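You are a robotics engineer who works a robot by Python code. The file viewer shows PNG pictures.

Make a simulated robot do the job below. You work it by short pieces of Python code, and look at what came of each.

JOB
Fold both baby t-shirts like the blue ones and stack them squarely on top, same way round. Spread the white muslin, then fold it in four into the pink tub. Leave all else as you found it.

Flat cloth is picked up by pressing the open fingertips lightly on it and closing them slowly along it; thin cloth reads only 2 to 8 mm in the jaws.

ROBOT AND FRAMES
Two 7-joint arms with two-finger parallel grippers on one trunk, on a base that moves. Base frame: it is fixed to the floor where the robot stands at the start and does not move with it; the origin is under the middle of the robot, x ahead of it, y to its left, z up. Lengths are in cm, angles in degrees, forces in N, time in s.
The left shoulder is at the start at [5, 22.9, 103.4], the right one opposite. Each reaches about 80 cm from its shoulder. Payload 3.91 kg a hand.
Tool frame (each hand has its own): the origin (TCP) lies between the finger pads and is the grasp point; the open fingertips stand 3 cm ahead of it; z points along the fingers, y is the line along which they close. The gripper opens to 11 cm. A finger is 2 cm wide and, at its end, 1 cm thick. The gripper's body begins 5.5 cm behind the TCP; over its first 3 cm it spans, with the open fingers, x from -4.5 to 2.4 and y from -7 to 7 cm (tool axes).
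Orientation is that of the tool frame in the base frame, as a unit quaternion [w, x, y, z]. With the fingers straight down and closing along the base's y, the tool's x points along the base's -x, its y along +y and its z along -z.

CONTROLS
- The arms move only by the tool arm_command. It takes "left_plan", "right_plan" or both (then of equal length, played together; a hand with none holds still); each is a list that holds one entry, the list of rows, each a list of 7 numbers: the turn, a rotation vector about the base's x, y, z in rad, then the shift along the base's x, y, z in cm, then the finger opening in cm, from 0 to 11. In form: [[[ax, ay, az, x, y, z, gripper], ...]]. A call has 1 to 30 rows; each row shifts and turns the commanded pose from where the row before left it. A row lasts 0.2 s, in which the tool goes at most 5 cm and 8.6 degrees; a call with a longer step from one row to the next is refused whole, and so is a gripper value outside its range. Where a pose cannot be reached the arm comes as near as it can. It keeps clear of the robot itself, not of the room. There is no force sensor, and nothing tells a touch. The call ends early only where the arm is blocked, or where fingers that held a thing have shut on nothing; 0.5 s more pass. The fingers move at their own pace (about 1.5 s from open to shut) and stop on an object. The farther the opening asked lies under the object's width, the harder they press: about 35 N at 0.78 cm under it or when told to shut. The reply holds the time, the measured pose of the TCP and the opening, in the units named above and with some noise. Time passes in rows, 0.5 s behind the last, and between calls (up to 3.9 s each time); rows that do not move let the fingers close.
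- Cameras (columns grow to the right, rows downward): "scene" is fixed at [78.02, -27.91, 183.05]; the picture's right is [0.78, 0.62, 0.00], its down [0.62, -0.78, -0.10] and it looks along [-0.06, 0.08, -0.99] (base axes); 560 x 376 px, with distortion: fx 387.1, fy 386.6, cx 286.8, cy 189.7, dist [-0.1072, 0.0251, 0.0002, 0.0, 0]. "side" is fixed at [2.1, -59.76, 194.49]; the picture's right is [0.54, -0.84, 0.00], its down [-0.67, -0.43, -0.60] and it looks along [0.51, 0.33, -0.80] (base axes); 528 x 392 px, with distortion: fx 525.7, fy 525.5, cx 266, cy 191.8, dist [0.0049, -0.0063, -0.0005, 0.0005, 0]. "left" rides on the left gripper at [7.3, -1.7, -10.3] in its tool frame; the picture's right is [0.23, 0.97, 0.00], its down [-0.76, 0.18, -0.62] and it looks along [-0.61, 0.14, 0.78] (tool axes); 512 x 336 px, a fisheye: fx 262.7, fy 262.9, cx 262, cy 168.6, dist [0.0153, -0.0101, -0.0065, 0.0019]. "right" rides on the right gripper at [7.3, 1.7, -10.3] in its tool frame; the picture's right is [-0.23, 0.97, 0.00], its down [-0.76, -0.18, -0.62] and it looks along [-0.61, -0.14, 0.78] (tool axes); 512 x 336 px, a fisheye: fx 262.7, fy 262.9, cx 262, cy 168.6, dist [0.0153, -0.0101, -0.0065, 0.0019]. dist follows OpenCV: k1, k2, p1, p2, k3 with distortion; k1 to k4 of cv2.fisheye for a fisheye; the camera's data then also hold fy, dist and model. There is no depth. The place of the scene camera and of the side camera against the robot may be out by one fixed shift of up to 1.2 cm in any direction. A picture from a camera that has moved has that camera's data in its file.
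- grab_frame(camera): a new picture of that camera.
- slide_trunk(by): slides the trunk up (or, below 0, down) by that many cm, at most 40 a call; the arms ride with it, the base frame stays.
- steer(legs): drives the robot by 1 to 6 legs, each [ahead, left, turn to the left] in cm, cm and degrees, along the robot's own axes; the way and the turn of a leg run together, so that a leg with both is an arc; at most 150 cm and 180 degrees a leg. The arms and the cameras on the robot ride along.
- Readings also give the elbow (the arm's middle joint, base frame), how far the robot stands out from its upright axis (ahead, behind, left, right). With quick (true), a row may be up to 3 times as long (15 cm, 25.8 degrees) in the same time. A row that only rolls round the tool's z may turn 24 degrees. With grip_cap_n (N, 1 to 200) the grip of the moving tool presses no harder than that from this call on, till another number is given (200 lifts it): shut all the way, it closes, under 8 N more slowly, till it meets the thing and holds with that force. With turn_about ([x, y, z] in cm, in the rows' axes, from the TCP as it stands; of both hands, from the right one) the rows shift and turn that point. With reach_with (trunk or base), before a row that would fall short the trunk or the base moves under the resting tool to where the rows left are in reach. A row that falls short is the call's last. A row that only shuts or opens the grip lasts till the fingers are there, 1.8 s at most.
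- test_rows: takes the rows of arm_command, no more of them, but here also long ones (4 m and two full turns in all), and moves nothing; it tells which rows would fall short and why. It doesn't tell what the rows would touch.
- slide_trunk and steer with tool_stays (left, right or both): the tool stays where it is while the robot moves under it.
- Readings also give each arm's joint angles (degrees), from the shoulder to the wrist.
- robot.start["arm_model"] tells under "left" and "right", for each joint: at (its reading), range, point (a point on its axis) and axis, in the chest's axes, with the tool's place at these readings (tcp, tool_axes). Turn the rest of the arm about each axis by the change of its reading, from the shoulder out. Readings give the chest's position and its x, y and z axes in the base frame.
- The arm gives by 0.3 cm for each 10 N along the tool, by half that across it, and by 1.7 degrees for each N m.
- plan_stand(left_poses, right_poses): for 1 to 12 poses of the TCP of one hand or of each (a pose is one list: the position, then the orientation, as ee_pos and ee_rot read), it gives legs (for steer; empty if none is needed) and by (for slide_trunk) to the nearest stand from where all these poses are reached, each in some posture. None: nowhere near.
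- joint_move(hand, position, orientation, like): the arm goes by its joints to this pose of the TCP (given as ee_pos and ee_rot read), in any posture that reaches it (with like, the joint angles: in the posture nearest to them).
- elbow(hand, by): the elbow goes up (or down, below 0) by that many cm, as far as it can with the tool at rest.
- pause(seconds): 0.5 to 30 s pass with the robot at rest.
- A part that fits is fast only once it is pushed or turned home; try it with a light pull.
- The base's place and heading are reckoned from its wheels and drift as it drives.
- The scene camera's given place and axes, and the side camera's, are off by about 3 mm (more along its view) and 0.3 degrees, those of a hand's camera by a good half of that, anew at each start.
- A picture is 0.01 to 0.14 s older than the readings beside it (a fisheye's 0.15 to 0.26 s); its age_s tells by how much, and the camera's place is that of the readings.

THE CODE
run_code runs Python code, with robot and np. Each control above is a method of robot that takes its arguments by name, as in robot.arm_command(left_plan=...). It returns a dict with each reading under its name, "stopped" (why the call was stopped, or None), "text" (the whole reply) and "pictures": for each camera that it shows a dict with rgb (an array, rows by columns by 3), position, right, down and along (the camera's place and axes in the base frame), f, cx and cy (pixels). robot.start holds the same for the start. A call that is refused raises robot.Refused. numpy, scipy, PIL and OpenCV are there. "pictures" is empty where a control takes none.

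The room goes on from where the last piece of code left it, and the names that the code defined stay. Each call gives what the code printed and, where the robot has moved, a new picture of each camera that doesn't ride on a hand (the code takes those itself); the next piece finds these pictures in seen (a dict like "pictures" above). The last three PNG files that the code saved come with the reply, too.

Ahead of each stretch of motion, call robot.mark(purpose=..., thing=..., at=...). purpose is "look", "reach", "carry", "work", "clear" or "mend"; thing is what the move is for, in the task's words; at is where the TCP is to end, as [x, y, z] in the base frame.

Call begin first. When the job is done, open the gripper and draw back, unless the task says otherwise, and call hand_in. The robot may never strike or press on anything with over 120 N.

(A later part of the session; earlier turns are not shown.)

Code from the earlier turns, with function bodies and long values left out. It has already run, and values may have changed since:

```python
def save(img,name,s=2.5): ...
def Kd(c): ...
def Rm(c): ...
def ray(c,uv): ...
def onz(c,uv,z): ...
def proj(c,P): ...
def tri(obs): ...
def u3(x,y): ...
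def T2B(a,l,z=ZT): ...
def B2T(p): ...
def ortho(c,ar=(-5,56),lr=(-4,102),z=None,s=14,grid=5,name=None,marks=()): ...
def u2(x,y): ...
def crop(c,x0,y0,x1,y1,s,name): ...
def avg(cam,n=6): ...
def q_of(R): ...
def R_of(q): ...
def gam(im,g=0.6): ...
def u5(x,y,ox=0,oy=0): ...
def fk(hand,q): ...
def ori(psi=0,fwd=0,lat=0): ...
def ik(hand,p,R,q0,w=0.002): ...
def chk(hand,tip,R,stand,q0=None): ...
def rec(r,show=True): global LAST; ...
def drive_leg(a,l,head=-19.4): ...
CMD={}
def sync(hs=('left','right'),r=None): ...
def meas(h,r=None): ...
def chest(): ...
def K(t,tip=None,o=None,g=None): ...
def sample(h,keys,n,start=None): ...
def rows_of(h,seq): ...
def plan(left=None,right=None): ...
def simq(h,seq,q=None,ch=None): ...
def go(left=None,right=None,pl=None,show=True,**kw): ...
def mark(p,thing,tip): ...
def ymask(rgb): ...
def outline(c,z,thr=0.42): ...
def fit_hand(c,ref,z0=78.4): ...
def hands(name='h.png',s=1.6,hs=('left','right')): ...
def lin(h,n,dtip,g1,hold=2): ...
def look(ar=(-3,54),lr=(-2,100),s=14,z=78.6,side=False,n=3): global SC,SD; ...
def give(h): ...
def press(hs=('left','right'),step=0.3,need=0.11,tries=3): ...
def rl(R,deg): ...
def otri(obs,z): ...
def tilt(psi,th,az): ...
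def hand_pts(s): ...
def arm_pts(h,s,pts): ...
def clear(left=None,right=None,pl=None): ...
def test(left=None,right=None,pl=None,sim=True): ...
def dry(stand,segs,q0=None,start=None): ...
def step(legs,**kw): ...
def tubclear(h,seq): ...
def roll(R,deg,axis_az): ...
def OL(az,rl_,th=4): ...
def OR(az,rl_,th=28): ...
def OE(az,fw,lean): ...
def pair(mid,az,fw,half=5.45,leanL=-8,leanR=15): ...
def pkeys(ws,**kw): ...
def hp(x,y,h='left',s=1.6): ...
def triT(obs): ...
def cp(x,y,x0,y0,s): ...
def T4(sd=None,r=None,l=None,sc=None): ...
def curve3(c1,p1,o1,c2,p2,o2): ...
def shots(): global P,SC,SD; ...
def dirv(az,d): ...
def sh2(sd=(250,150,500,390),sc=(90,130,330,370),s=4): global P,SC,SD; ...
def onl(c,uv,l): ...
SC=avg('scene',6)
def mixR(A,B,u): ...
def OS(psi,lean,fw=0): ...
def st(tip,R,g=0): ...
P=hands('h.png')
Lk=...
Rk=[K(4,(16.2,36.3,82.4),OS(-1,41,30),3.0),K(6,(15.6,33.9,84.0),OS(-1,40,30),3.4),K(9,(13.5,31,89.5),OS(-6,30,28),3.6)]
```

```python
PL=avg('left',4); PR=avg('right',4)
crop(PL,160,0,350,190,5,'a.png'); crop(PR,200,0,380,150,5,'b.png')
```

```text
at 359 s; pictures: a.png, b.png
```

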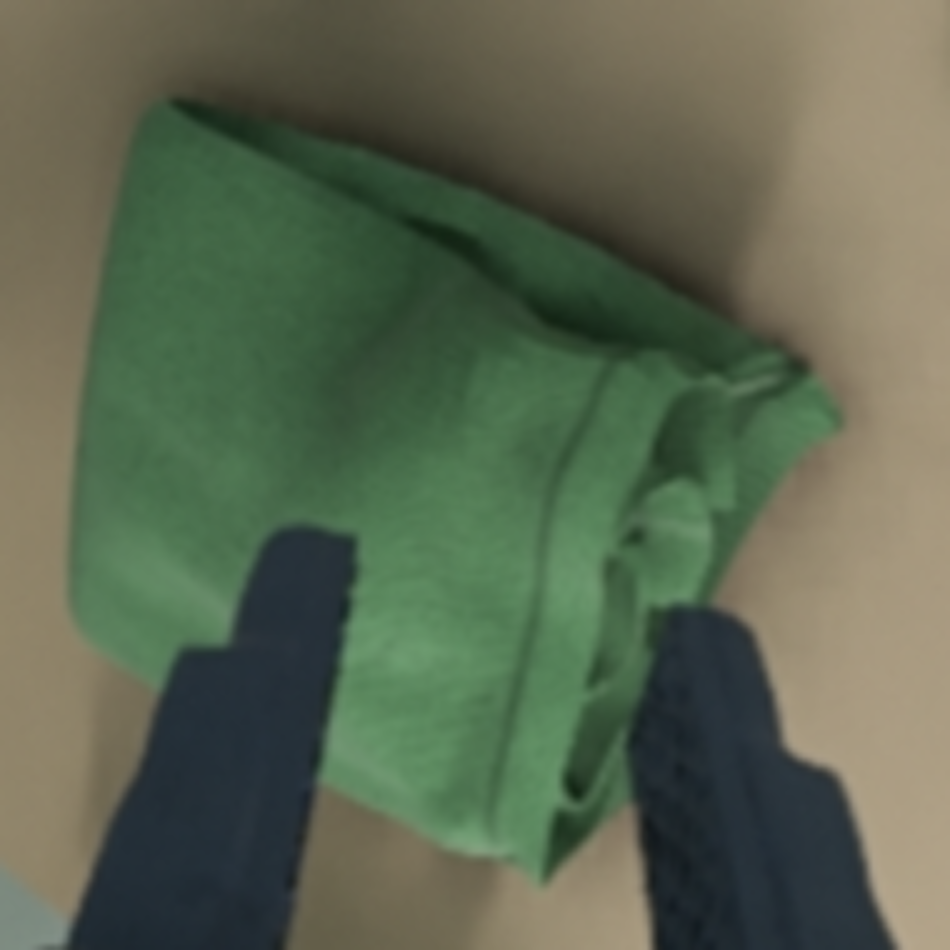

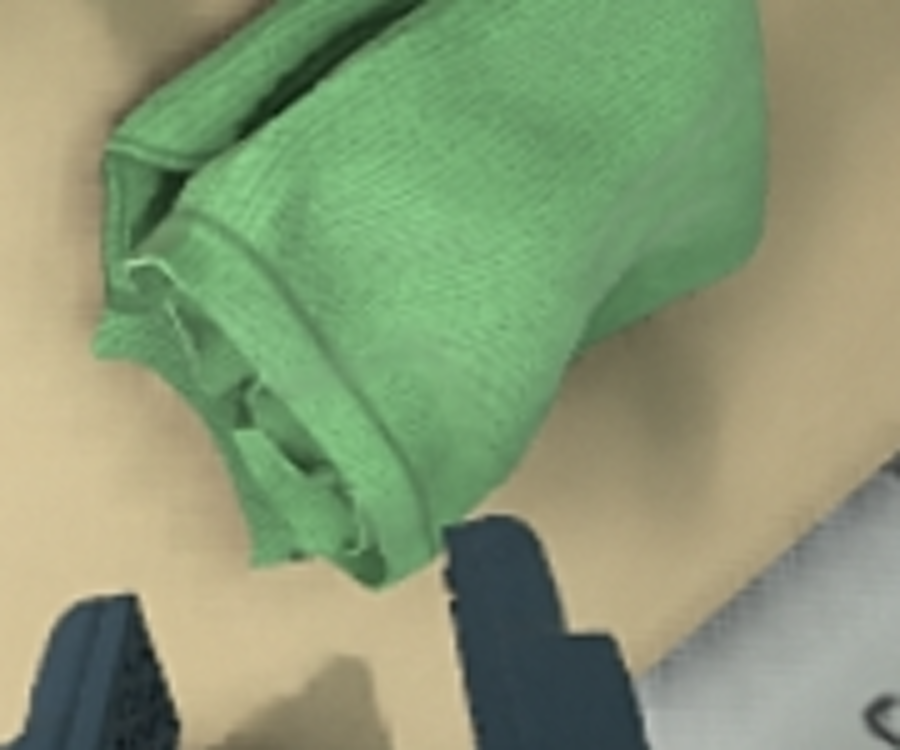

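```python
(pL,RL_),(pR,RR_)=pair((27.0,42.15,83.8),0,-12,half=5.25)
print(pL,pR)
Lk=[K(7,(27,43,89.5),mixR(CMD['left']['R'],RL_,0.6),3.8),K(12,(26.9,47.5,86),RL_),K(14,pL,RL_)]
Rk=[K(7,(20,32,90),mixR(CMD['right']['R'],RR_,0.55),3.8),K(12,(26.5,36,86.5),RR_),K(14,pR,RR_)]
test(Lk,Rk)
```

```text
[26.9 47.5 83.7] [27.1 36.8 83.9]
left rows 14 max step 1.71 max turn 7.7
  ik err 0.0 end q [  88.   28. -100.   65.  106.  -85.  -56.] elbow l range 47 66 end elbow [  6.  66. 110.]
right rows 14 max step 2.18 max turn 8.4
  ik err 0.0 end q [ 74.  -1. -70.  48. -97.  90. -40.] elbow l range -6 10 end elbow [ 10.  10. 104.]
every row is in reach
clear: arms 2.1 (row 9), left wall 26.1, back wall 13.1, lowest body z 89.8
at 359 s; pictures: scene, side
```

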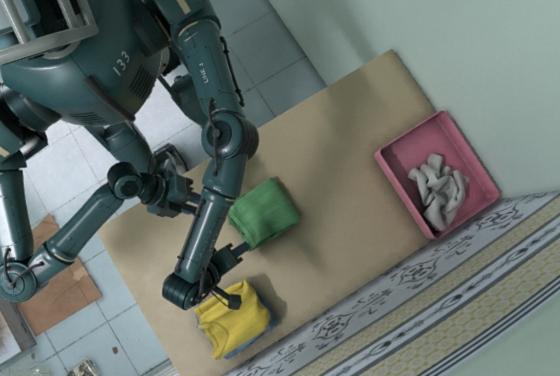

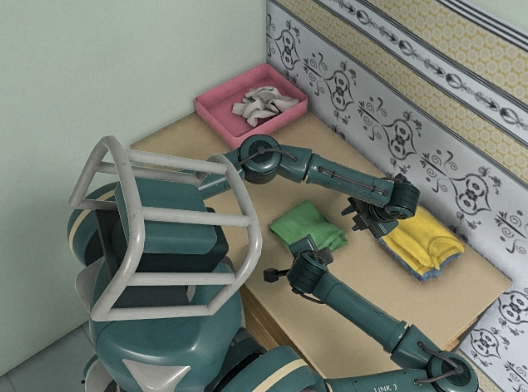

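```python
PK=dict(half=5.25,leanL=-16,leanR=7)
(pL,RL_),(pR,RR_)=pair((27.0,42.15,83.8),0,-12,**PK)
Lk=[K(6,(27,44,89.5),mixR(CMD['left']['R'],RL_,0.53),3.8),K(12,(26.9,47.8,86),RL_),K(14,pL,RL_)]
Rk=[K(7,(19,31.5,90),mixR(CMD['right']['R'],RR_,0.5),3.8),K(12,(25.5,36,87),mixR(CMD['right']['R'],RR_,0.9)),K(14,pR,RR_)]
test(Lk,Rk)
c0,R0=chest(); print(c0)
segs=[(Lk,Rk),pkeys([(3,(27,42.15,78.5),0,-12)],**PK),pkeys([(4,(24,42.15,86),0,0),(8,(22,41,96),0,15),(12,(28,33,102),0,28),(18,(44,21,102),2,38)],**PK),pkeys([(4,(47.5,21,97),2,40)],**PK),pkeys([(4,(42,21,94),2,42),(8,(36.5,21,87.5),2,43)],**PK)]
dry((c0[0],c0[1],c0[2],2.4),segs)
def bodycorners(tip,R):
    return np.array([tip+R@np.array([x,y,z]) for x in(-4.5,2.4) for y in (-7,7) for z in (-8.5,-11.5)])
print(bodycorners(np.array([27,36.8,78.4]),RR_).round(1))
```

```text
left rows 14 max step 2.41 max turn 8.2
  ik err 0.0 end q [ 86.  31. -97.  65. 111. -82. -60.] elbow l range 48 68 end elbow [  5.  67. 110.]
right rows 14 max step 2.15 max turn 7.4
  ik err 0.0 end q [  76.   -7.  -72.   40. -100.   95.  -41.] elbow l range -6 13 end elbow [ 10.  13. 105.]
every row is in reach
clear: arms 1.7 (row 13), left wall 24.3, back wall 12.6, lowest body z 90.1
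[-25.60263032  28.74803855 111.89      ]
seg: arms 1.7(row 13) lwall 24.2 bwall 12.6 | left err 0.00 q [86, 32, -97, 66, 111, -82, -60] | right err 0.00 q [76, -8, -72, 39, -100, 94, -42]
seg: arms 1.7(row 0) lwall 24.8 bwall 14.4 | left err 0.00 q [81, 30, -98, 62, 109, -77, -63] | right err 0.00 q [72, -10, -74, 33, -102, 89, -46]
seg: arms 1.6(row 17) lwall 16.1 bwall 4.9 | left err 0.00 q [99, 3, -93, 54, 79, -57, -40] | right err 0.00 q [86, 29, -68, 73, -119, 74, -51]
seg: arms 1.6(row 3) lwall 39.5 bwall 1.5 | left err 0.00 q [93, -2, -94, 41, 78, -50, -47] | right err 0.00 q [82, 25, -69, 64, -122, 65, -54]
seg: arms 1.6(row 7) lwall 33.9 bwall 2.9 | left err 0.00 q [87, 13, -103, 83, 47, -50, -6] | right err 0.00 q [67, 41, -74, 98, -140, 63, -31]
[[21.8 31.3 87.6]
 [22.4 30.9 90.5]
 [35.5 31.3 84.7]
 [36.1 30.9 87.6]
 [22.  38.1 88.4]
 [22.6 37.8 91.3]
 [35.7 38.1 85.5]
 [36.3 37.8 88.4]]
at 359 s; pictures: scene, side
```

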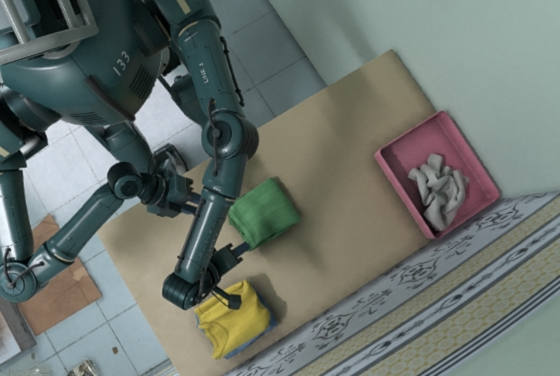

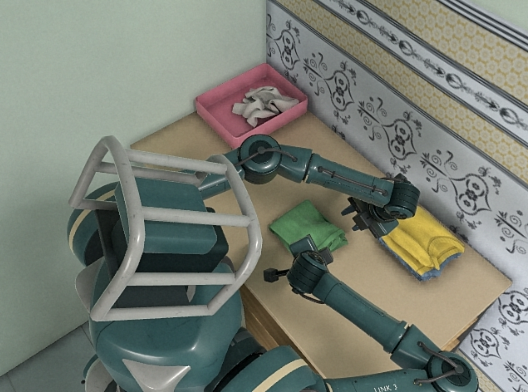

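```python
PK=dict(half=5.25,leanL=-18,leanR=8)
(pL,RL_),(pR,RR_)=pair((27.0,42.15,83.8),0,-12,**PK)
Lk=[K(6,(27,44,89.5),mixR(CMD['left']['R'],RL_,0.52),3.8),K(12,(26.9,47.8,86),RL_),K(14,pL,RL_)]
Rk=[K(7,(19,31.5,90),mixR(CMD['right']['R'],RR_,0.5),3.8),K(12,(25.5,36,87),mixR(CMD['right']['R'],RR_,0.9)),K(14,pR,RR_)]
test(Lk,Rk)
mark('reach','folded green t-shirt, far edge',(27,42,78.5))
go(Lk,Rk)
sh2(sd=(230,150,400,300),sc=(190,130,350,290),s=5)
```

```text
left rows 14 max step 2.41 max turn 8.2
  ik err 0.0 end q [ 85.  32. -97.  65. 112. -81. -61.] elbow l range 48 68 end elbow [  5.  68. 109.]
right rows 14 max step 2.15 max turn 7.4
  ik err 0.0 end q [  76.   -7.  -72.   41. -100.   94.  -41.] elbow l range -6 13 end elbow [ 10.  13. 105.]
every row is in reach
clear: arms 2.4 (row 13), left wall 23.9, back wall 12.4, lowest body z 90.0
t 362.4 stop None base [22.23, -25.03, -17.0] out [63.0, 30.0, 44.0, 30.0] chest z 112.24
  left tip [26.9  47.54 83.75] gap 3.72 q [84.5, 31.8, -96.0, 65.0, 111.2, -81.4, -60.8] elbow [  5.  68. 109.]
  right tip [27.09 36.83 83.9 ] gap 3.73 q [75.9, -6.6, -72.6, 40.5, -99.2, 93.4, -41.3] elbow [ 10.  13. 105.]
   left meas-cmd [-0.    0.04  0.05] ang 0.1
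   right meas-cmd [-0.01  0.03  0.  ] ang 0.1
at 362 s; pictures: scene, side, h.png, c2.png, c1.png
```

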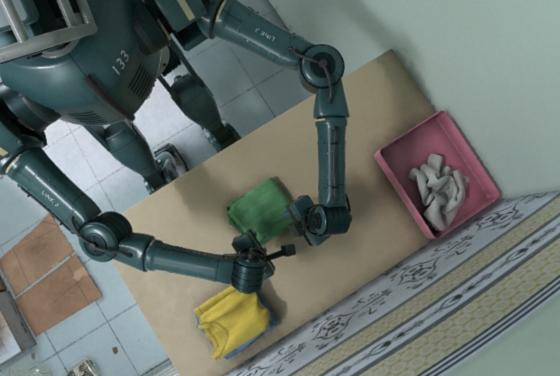

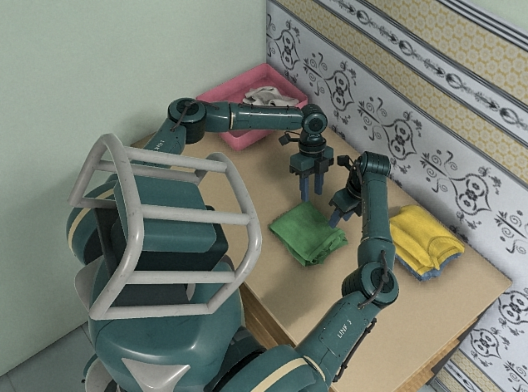

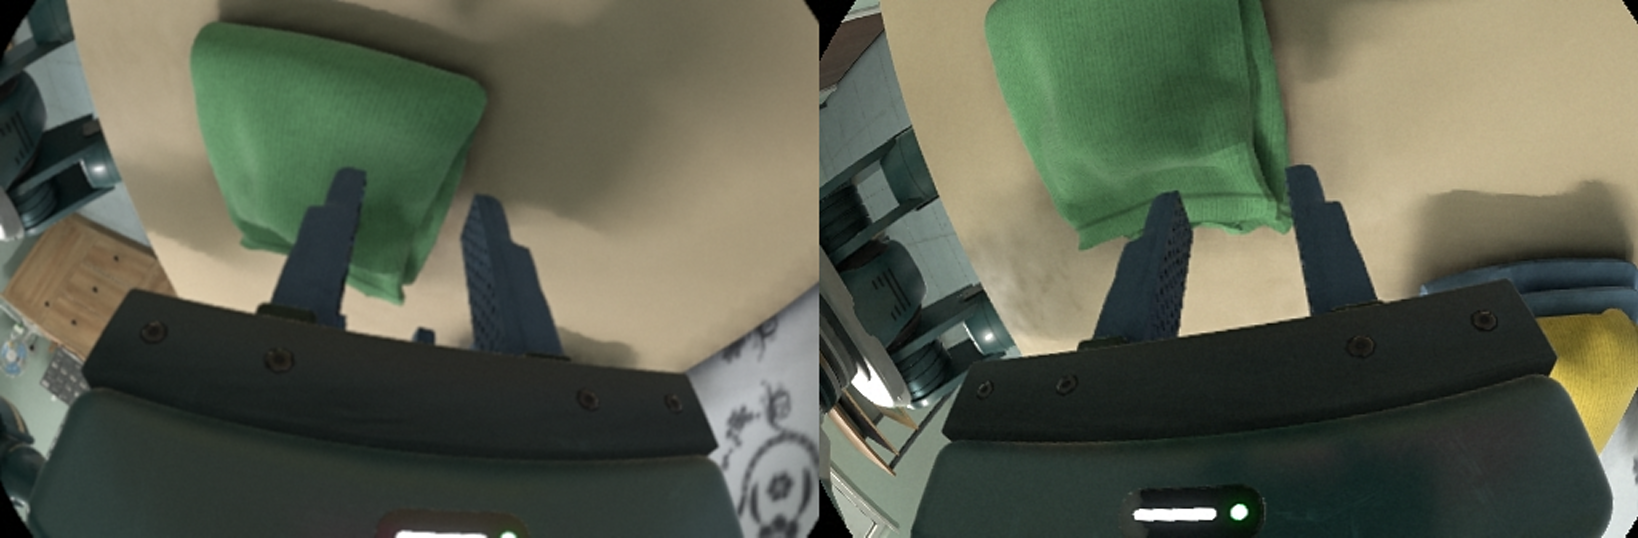

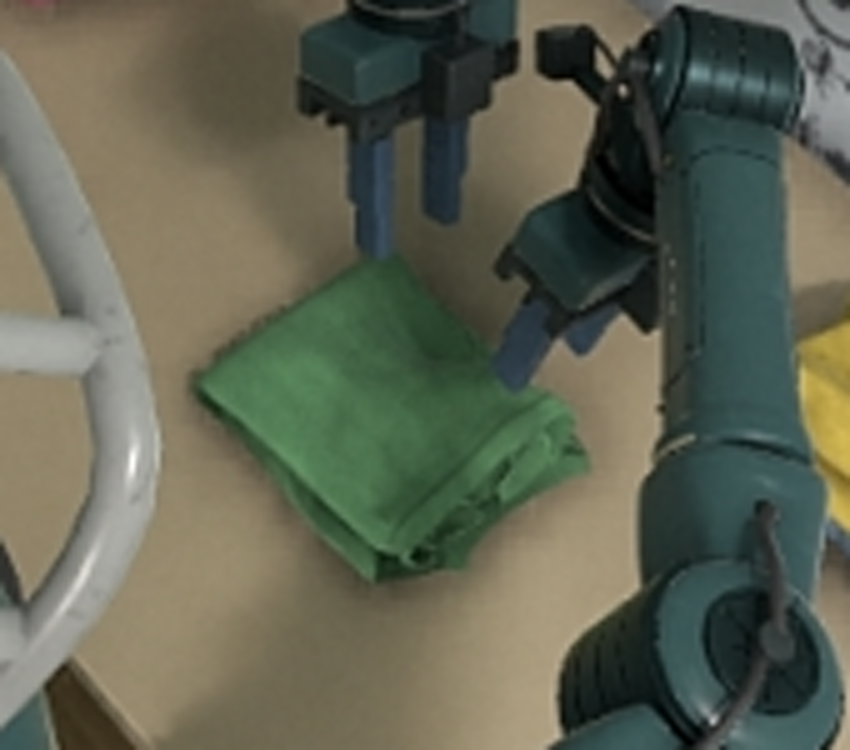

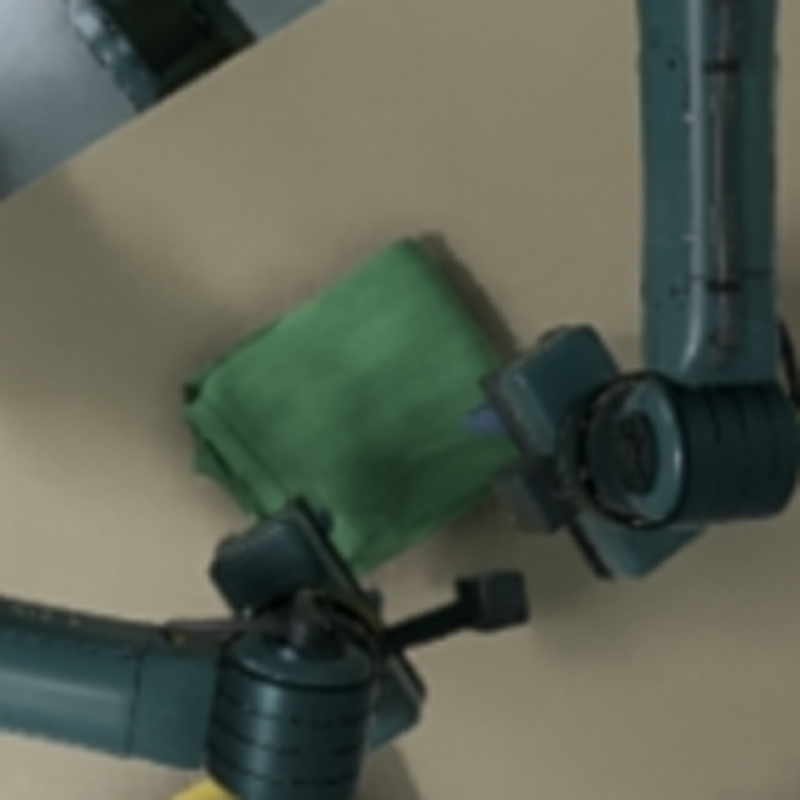

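```python
for uv,z in (((487,100),78.6),((472,145),78.2),((440,215),78.2),((415,280),78.2),((470,75),79.2)):
    print('L',uv,B2T(onz(P['left'],hp(*uv),z)[0]).round(1))
for uv,z in (((1262,0),78.3),((1275,70),78.3),((1286,130),78.3),((1290,200),78.3),((1240,0),80),((1247,70),80),((1254,145),79.5),((1270,185),80),((1250,228),80.5),((1290,233),78.2)):
    print('R',uv,B2T(onz(P['right'],hp(*uv,'right'),z)[0]).round(1))
crop(P['right'],200,0,340,170,6,'a.png')
```

```text
L (487, 100) [27.9 49.4 78.6]
L (472, 145) [28.  46.5 78.2]
L (440, 215) [27.9 41.2 78.2]
L (415, 280) [27.9 34.2 78.2]
L (470, 75) [26.9 50.5 79.2]
R (1262, 0) [28.7 44.  78.3]
R (1275, 70) [28.6 40.7 78.3]
R (1286, 130) [28.5 37.9 78.3]
R (1290, 200) [28.1 34.3 78.3]
R (1240, 0) [28.1 44.  80. ]
R (1247, 70) [27.8 41.1 80. ]
R (1254, 145) [27.2 37.7 79.5]
R (1270, 185) [27.7 35.9 80. ]
R (1250, 228) [26.4 34.1 80.5]
R (1290, 233) [27.7 32.5 78.2]
at 362 s; pictures: a.png
```

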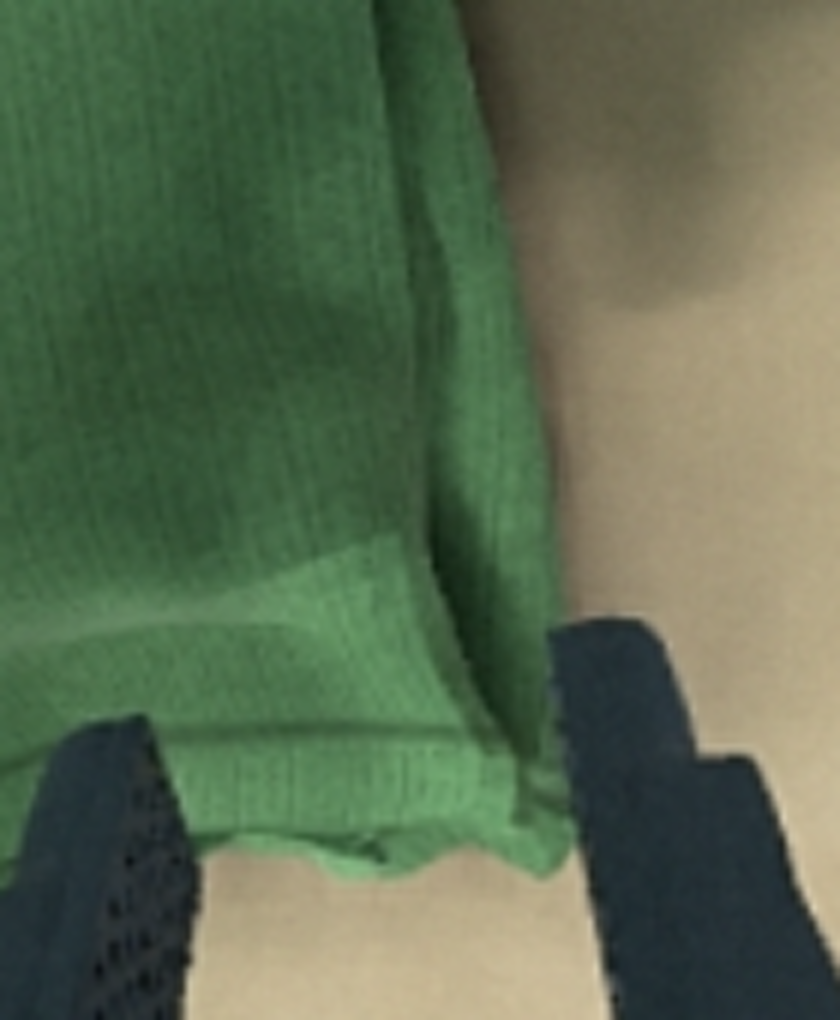

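```python
go([K(4,(26.5,47.4,78.55),RL_)],[K(4,(26.95,36.8,78.65),RR_)])
press(('left','right'),step=0.25,need=0.11,tries=3)
P=hands('h.png')
```

```text
t 363.5 stop None base [22.23, -25.03, -17.0] out [63.0, 30.0, 43.0, 30.0] chest z 111.45
  left tip [26.55 47.46 78.63] gap 3.73 q [79.8, 30.8, -95.8, 63.2, 108.9, -78.0, -62.6] elbow [  5.  67. 106.]
  right tip [26.98 36.8  78.68] gap 3.74 q [72.4, -8.1, -74.4, 36.4, -100.7, 89.0, -44.3] elbow [  9.  14. 103.]
   left meas-cmd [0.05 0.06 0.08] ang 0.1
   right meas-cmd [0.03 0.   0.03] ang 0.3
{'left': (0.15, array([26.51, 47.46, 78.45])), 'right': (0.3, array([26.97, 36.79, 78.45]))}
at 365 s; pictures: scene, side, h.png
```

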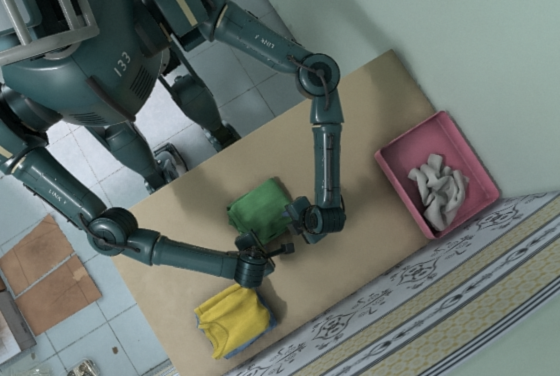

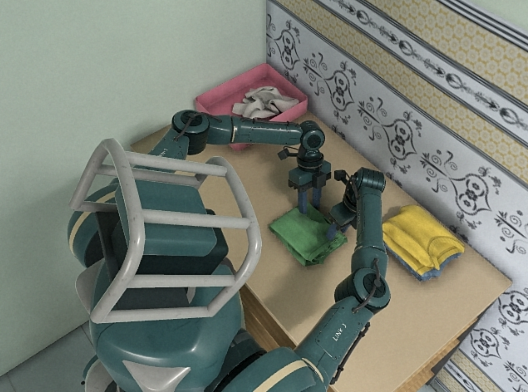

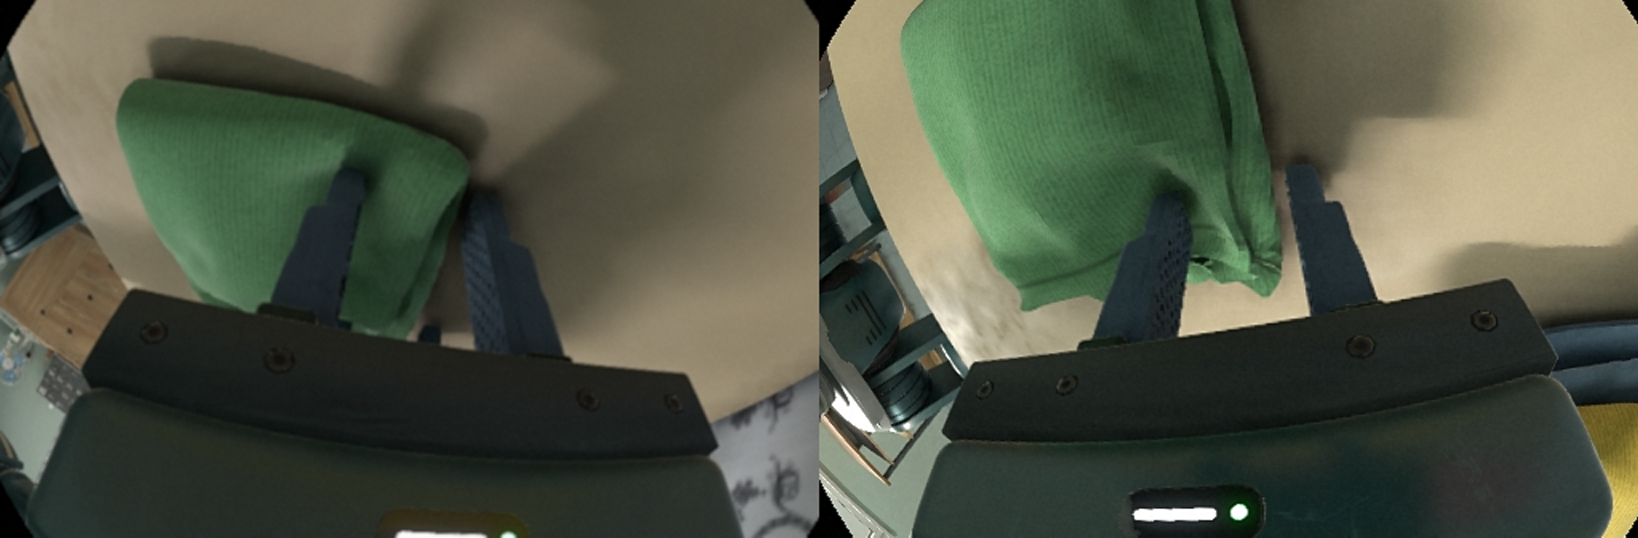

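```python
mark('carry','folded green t-shirt',(36.5,21,87.5))
go(pl={'left':lin('left',7,(-1.4,0,0.0),0,2),'right':lin('right',7,(-1.4,0,0.1),0,2)})
Lk,Rk=pkeys([(3,(24.8,42.1,82.5),0,-6)],**PK)
go(Lk,Rk)
sh2(sd=(230,150,400,300),sc=(190,130,350,290),s=5)
```

```text
t 367.1 stop None base [22.23, -25.03, -17.0] out [62.0, 30.0, 45.0, 30.0] chest z 111.45
  left tip [25.16 47.45 78.6 ] gap 0.72 q [79.5, 33.4, -95.7, 68.3, 108.0, -76.9, -60.4] elbow [  4.  68. 106.]
  right tip [25.62 36.82 78.55] gap 0.81 q [70.9, -4.9, -74.7, 44.1, -100.7, 89.0, -40.3] elbow [  9.  12. 102.]
   left meas-cmd [0.06 0.05 0.3 ] ang 0.4
   right meas-cmd [0.07 0.02 0.3 ] ang 0.5
t 368.1 stop None base [22.23, -25.03, -17.0] out [59.0, 30.0, 48.0, 30.0] chest z 111.4
  left tip [24.67 47.53 82.54] gap 0.69 q [84.9, 39.4, -96.8, 80.3, 106.1, -73.4, -54.8] elbow [  3.  71. 109.]
  right tip [24.93 36.75 82.5 ] gap 0.72 q [73.1, 0.8, -74.9, 60.0, -102.7, 90.2, -30.5] elbow [ 10.   9. 103.]
   left meas-cmd [-0.03  0.08  0.14] ang 0.2
   right meas-cmd [ 0.03  0.   -0.1 ] ang 0.3
at 368 s; pictures: scene, side, h.png, c2.png, c1.png
```

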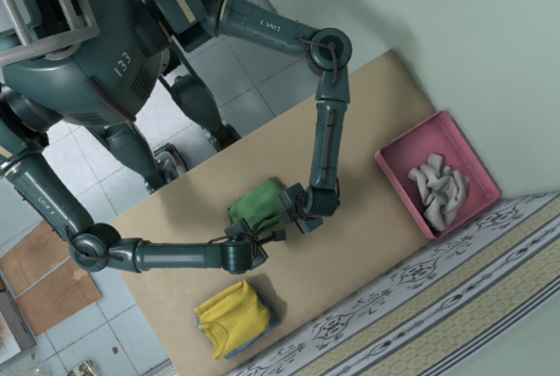

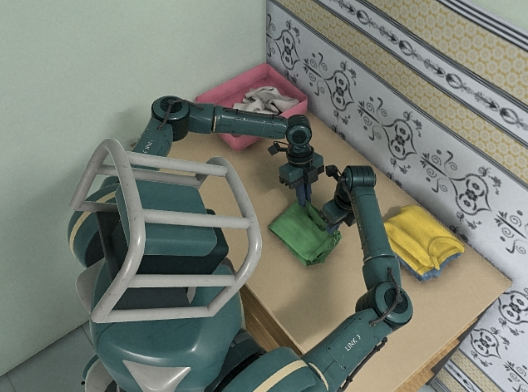

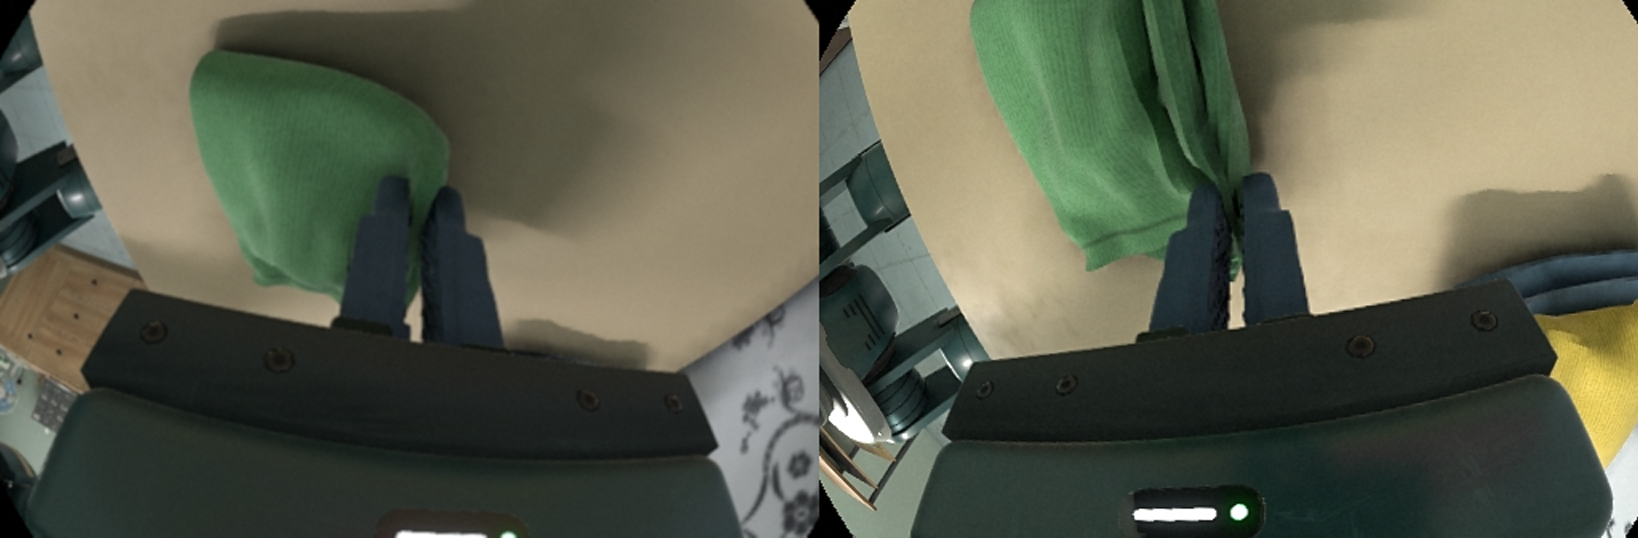

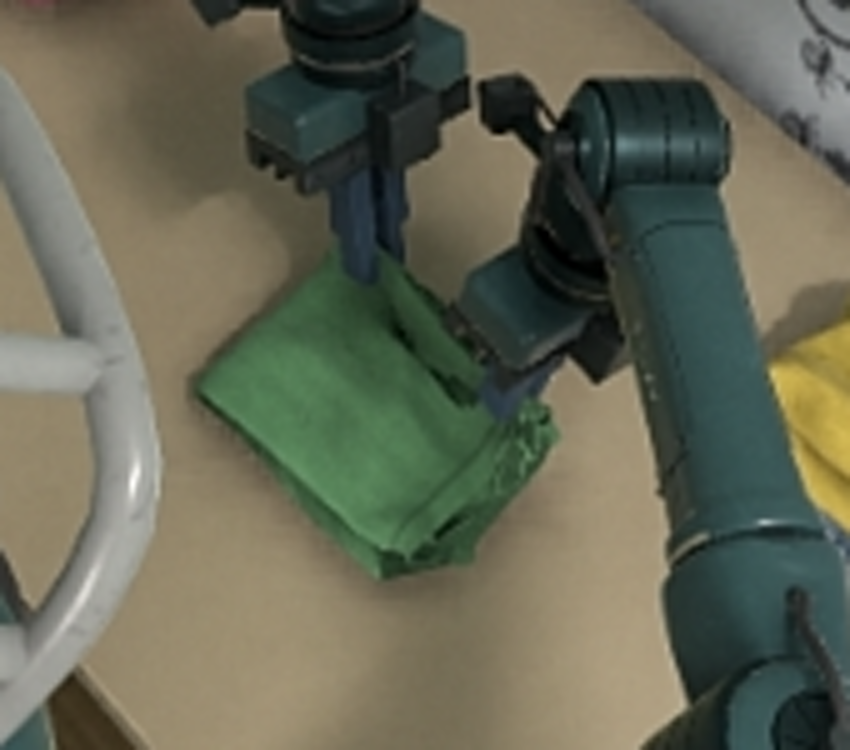

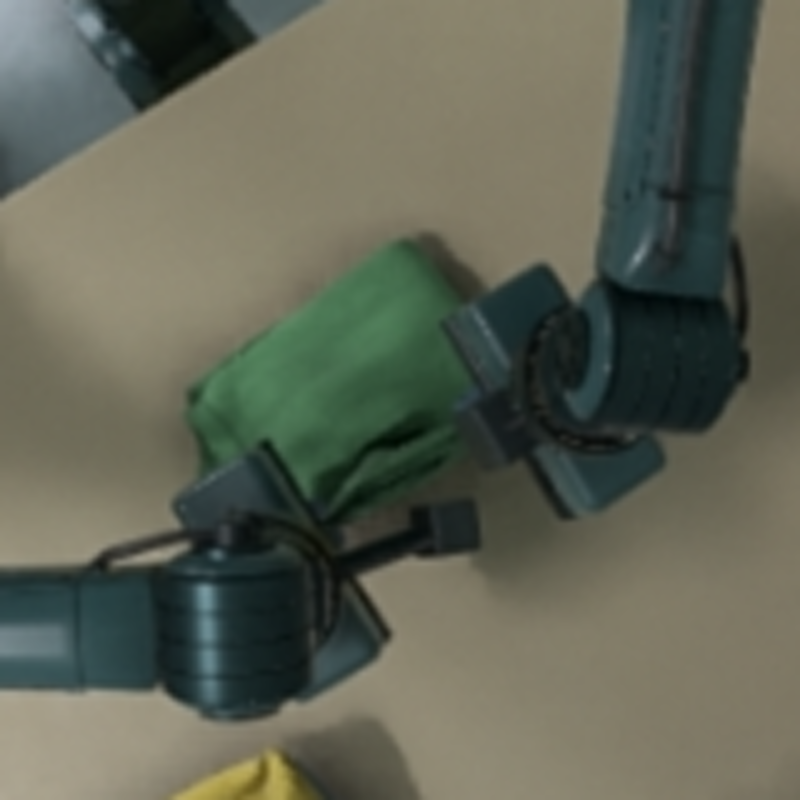

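```python
Lk,Rk=pkeys([(4,(23,41.5,88),0,4),(8,(23.5,37,96),0,16),(12,(27,28,101),1,27)],**PK)
test(Lk,Rk); go(Lk,Rk)
sh2(sd=(270,140,470,310),sc=(140,150,330,370),s=5)
```

```text
left rows 12 max step 3.05 max turn 3.0
  ik err 0.0 end q [103.  31. -91. 102.  83. -67. -21.] elbow l range 67 75 end elbow [  5.  67. 118.]
right rows 12 max step 3.08 max turn 3.0
  ik err 0.0 end q [  85.   32.  -68.  105. -112.   94.  -22.] elbow l range -7 8 end elbow [  8.  -7. 110.]
every row is in reach
clear: arms 2.4 (row 11), left wall 17.5, back wall 19.7, lowest body z 90.8
t 371.4 stop None base [22.23, -25.02, -17.0] out [54.0, 30.0, 43.0, 44.0] chest z 111.45
  left tip [ 26.85  33.43 100.94] gap 0.67 q [103.5, 30.7, -91.8, 101.9, 83.8, -66.4, -21.5] elbow [  5.  67. 118.]
  right tip [ 27.19  22.66 101.07] gap 0.7 q [85.5, 31.9, -67.8, 105.3, -112.0, 93.6, -22.5] elbow [  8.  -7. 110.]
   left meas-cmd [0.05 0.08 0.04] ang 0.4
   right meas-cmd [ 0.    0.01 -0.03] ang 0.4
at 372 s; pictures: scene, side, h.png, c2.png, c1.png
```

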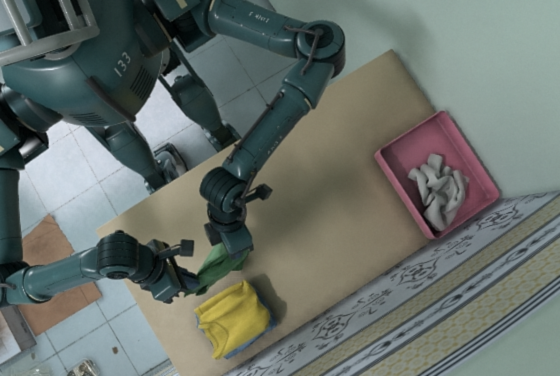

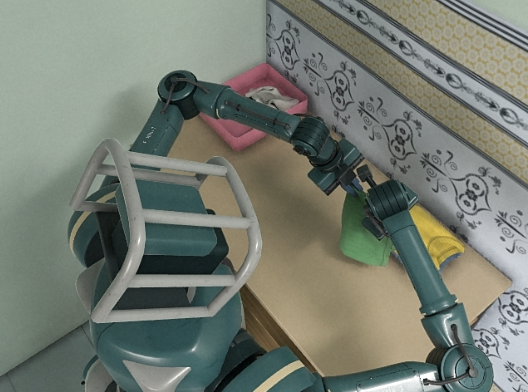

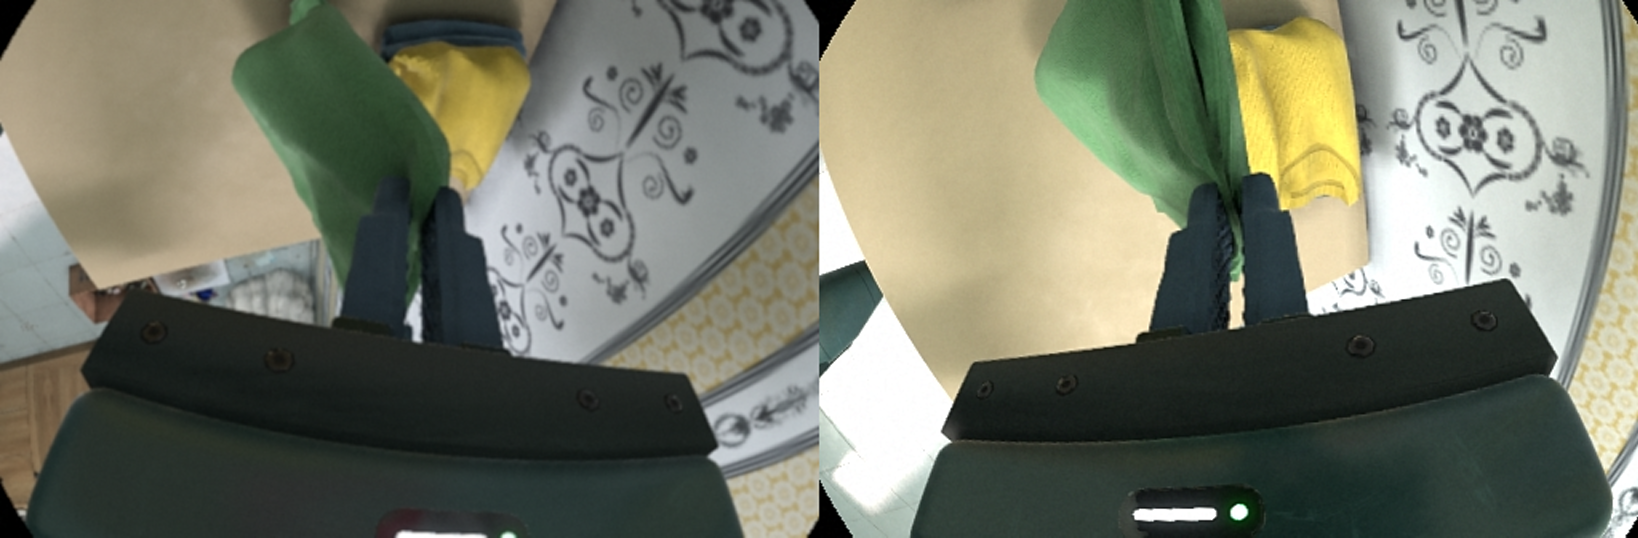

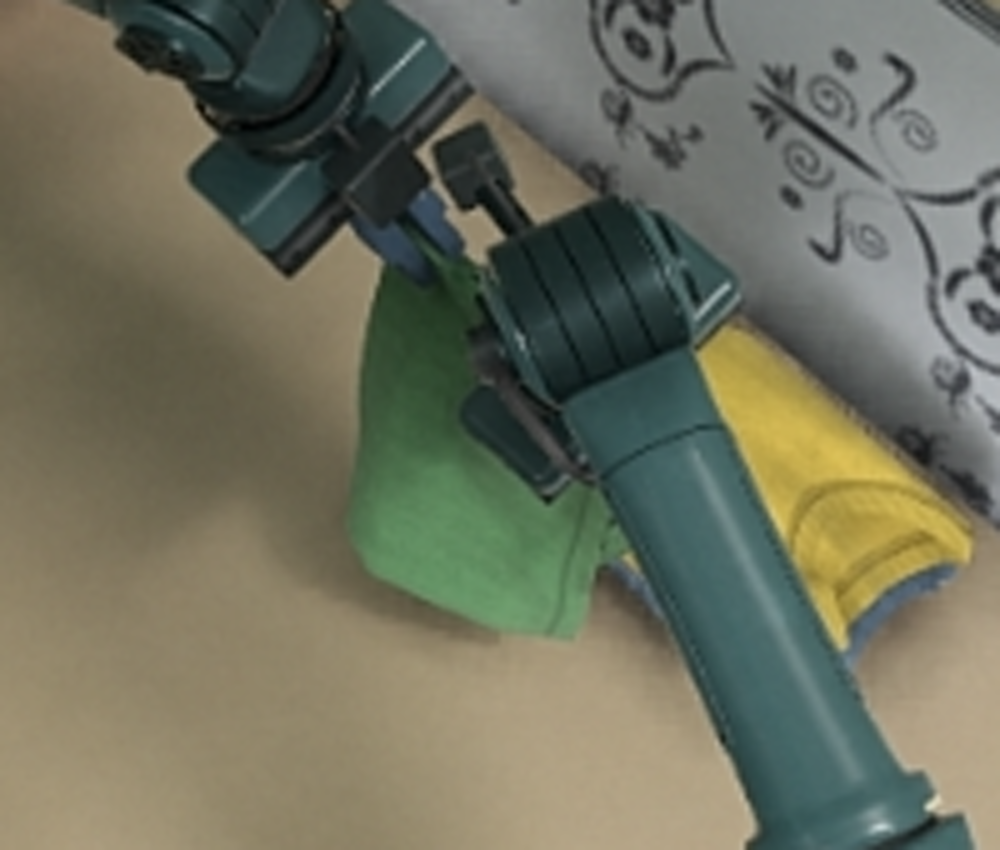

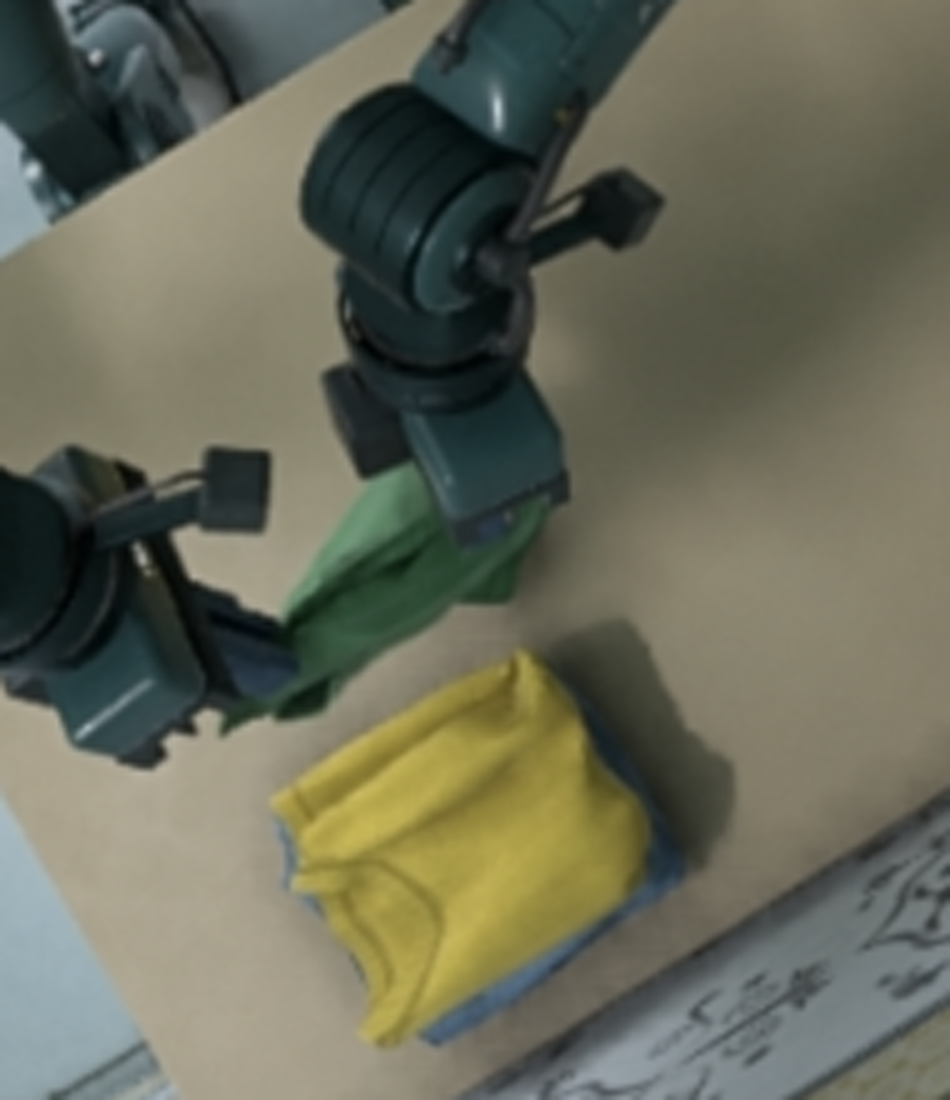

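```python
PL=avg('left',4); PR=avg('right',4); SC=avg('scene',8); SD=avg('side',8)
crop(PL,120,0,300,200,5,'a.png'); crop(SC,170,225,270,315,10,'b.png'); crop(SD,325,180,415,285,10,'c.png')
```

```text
at 376 s; pictures: a.png, b.png, c.png
```

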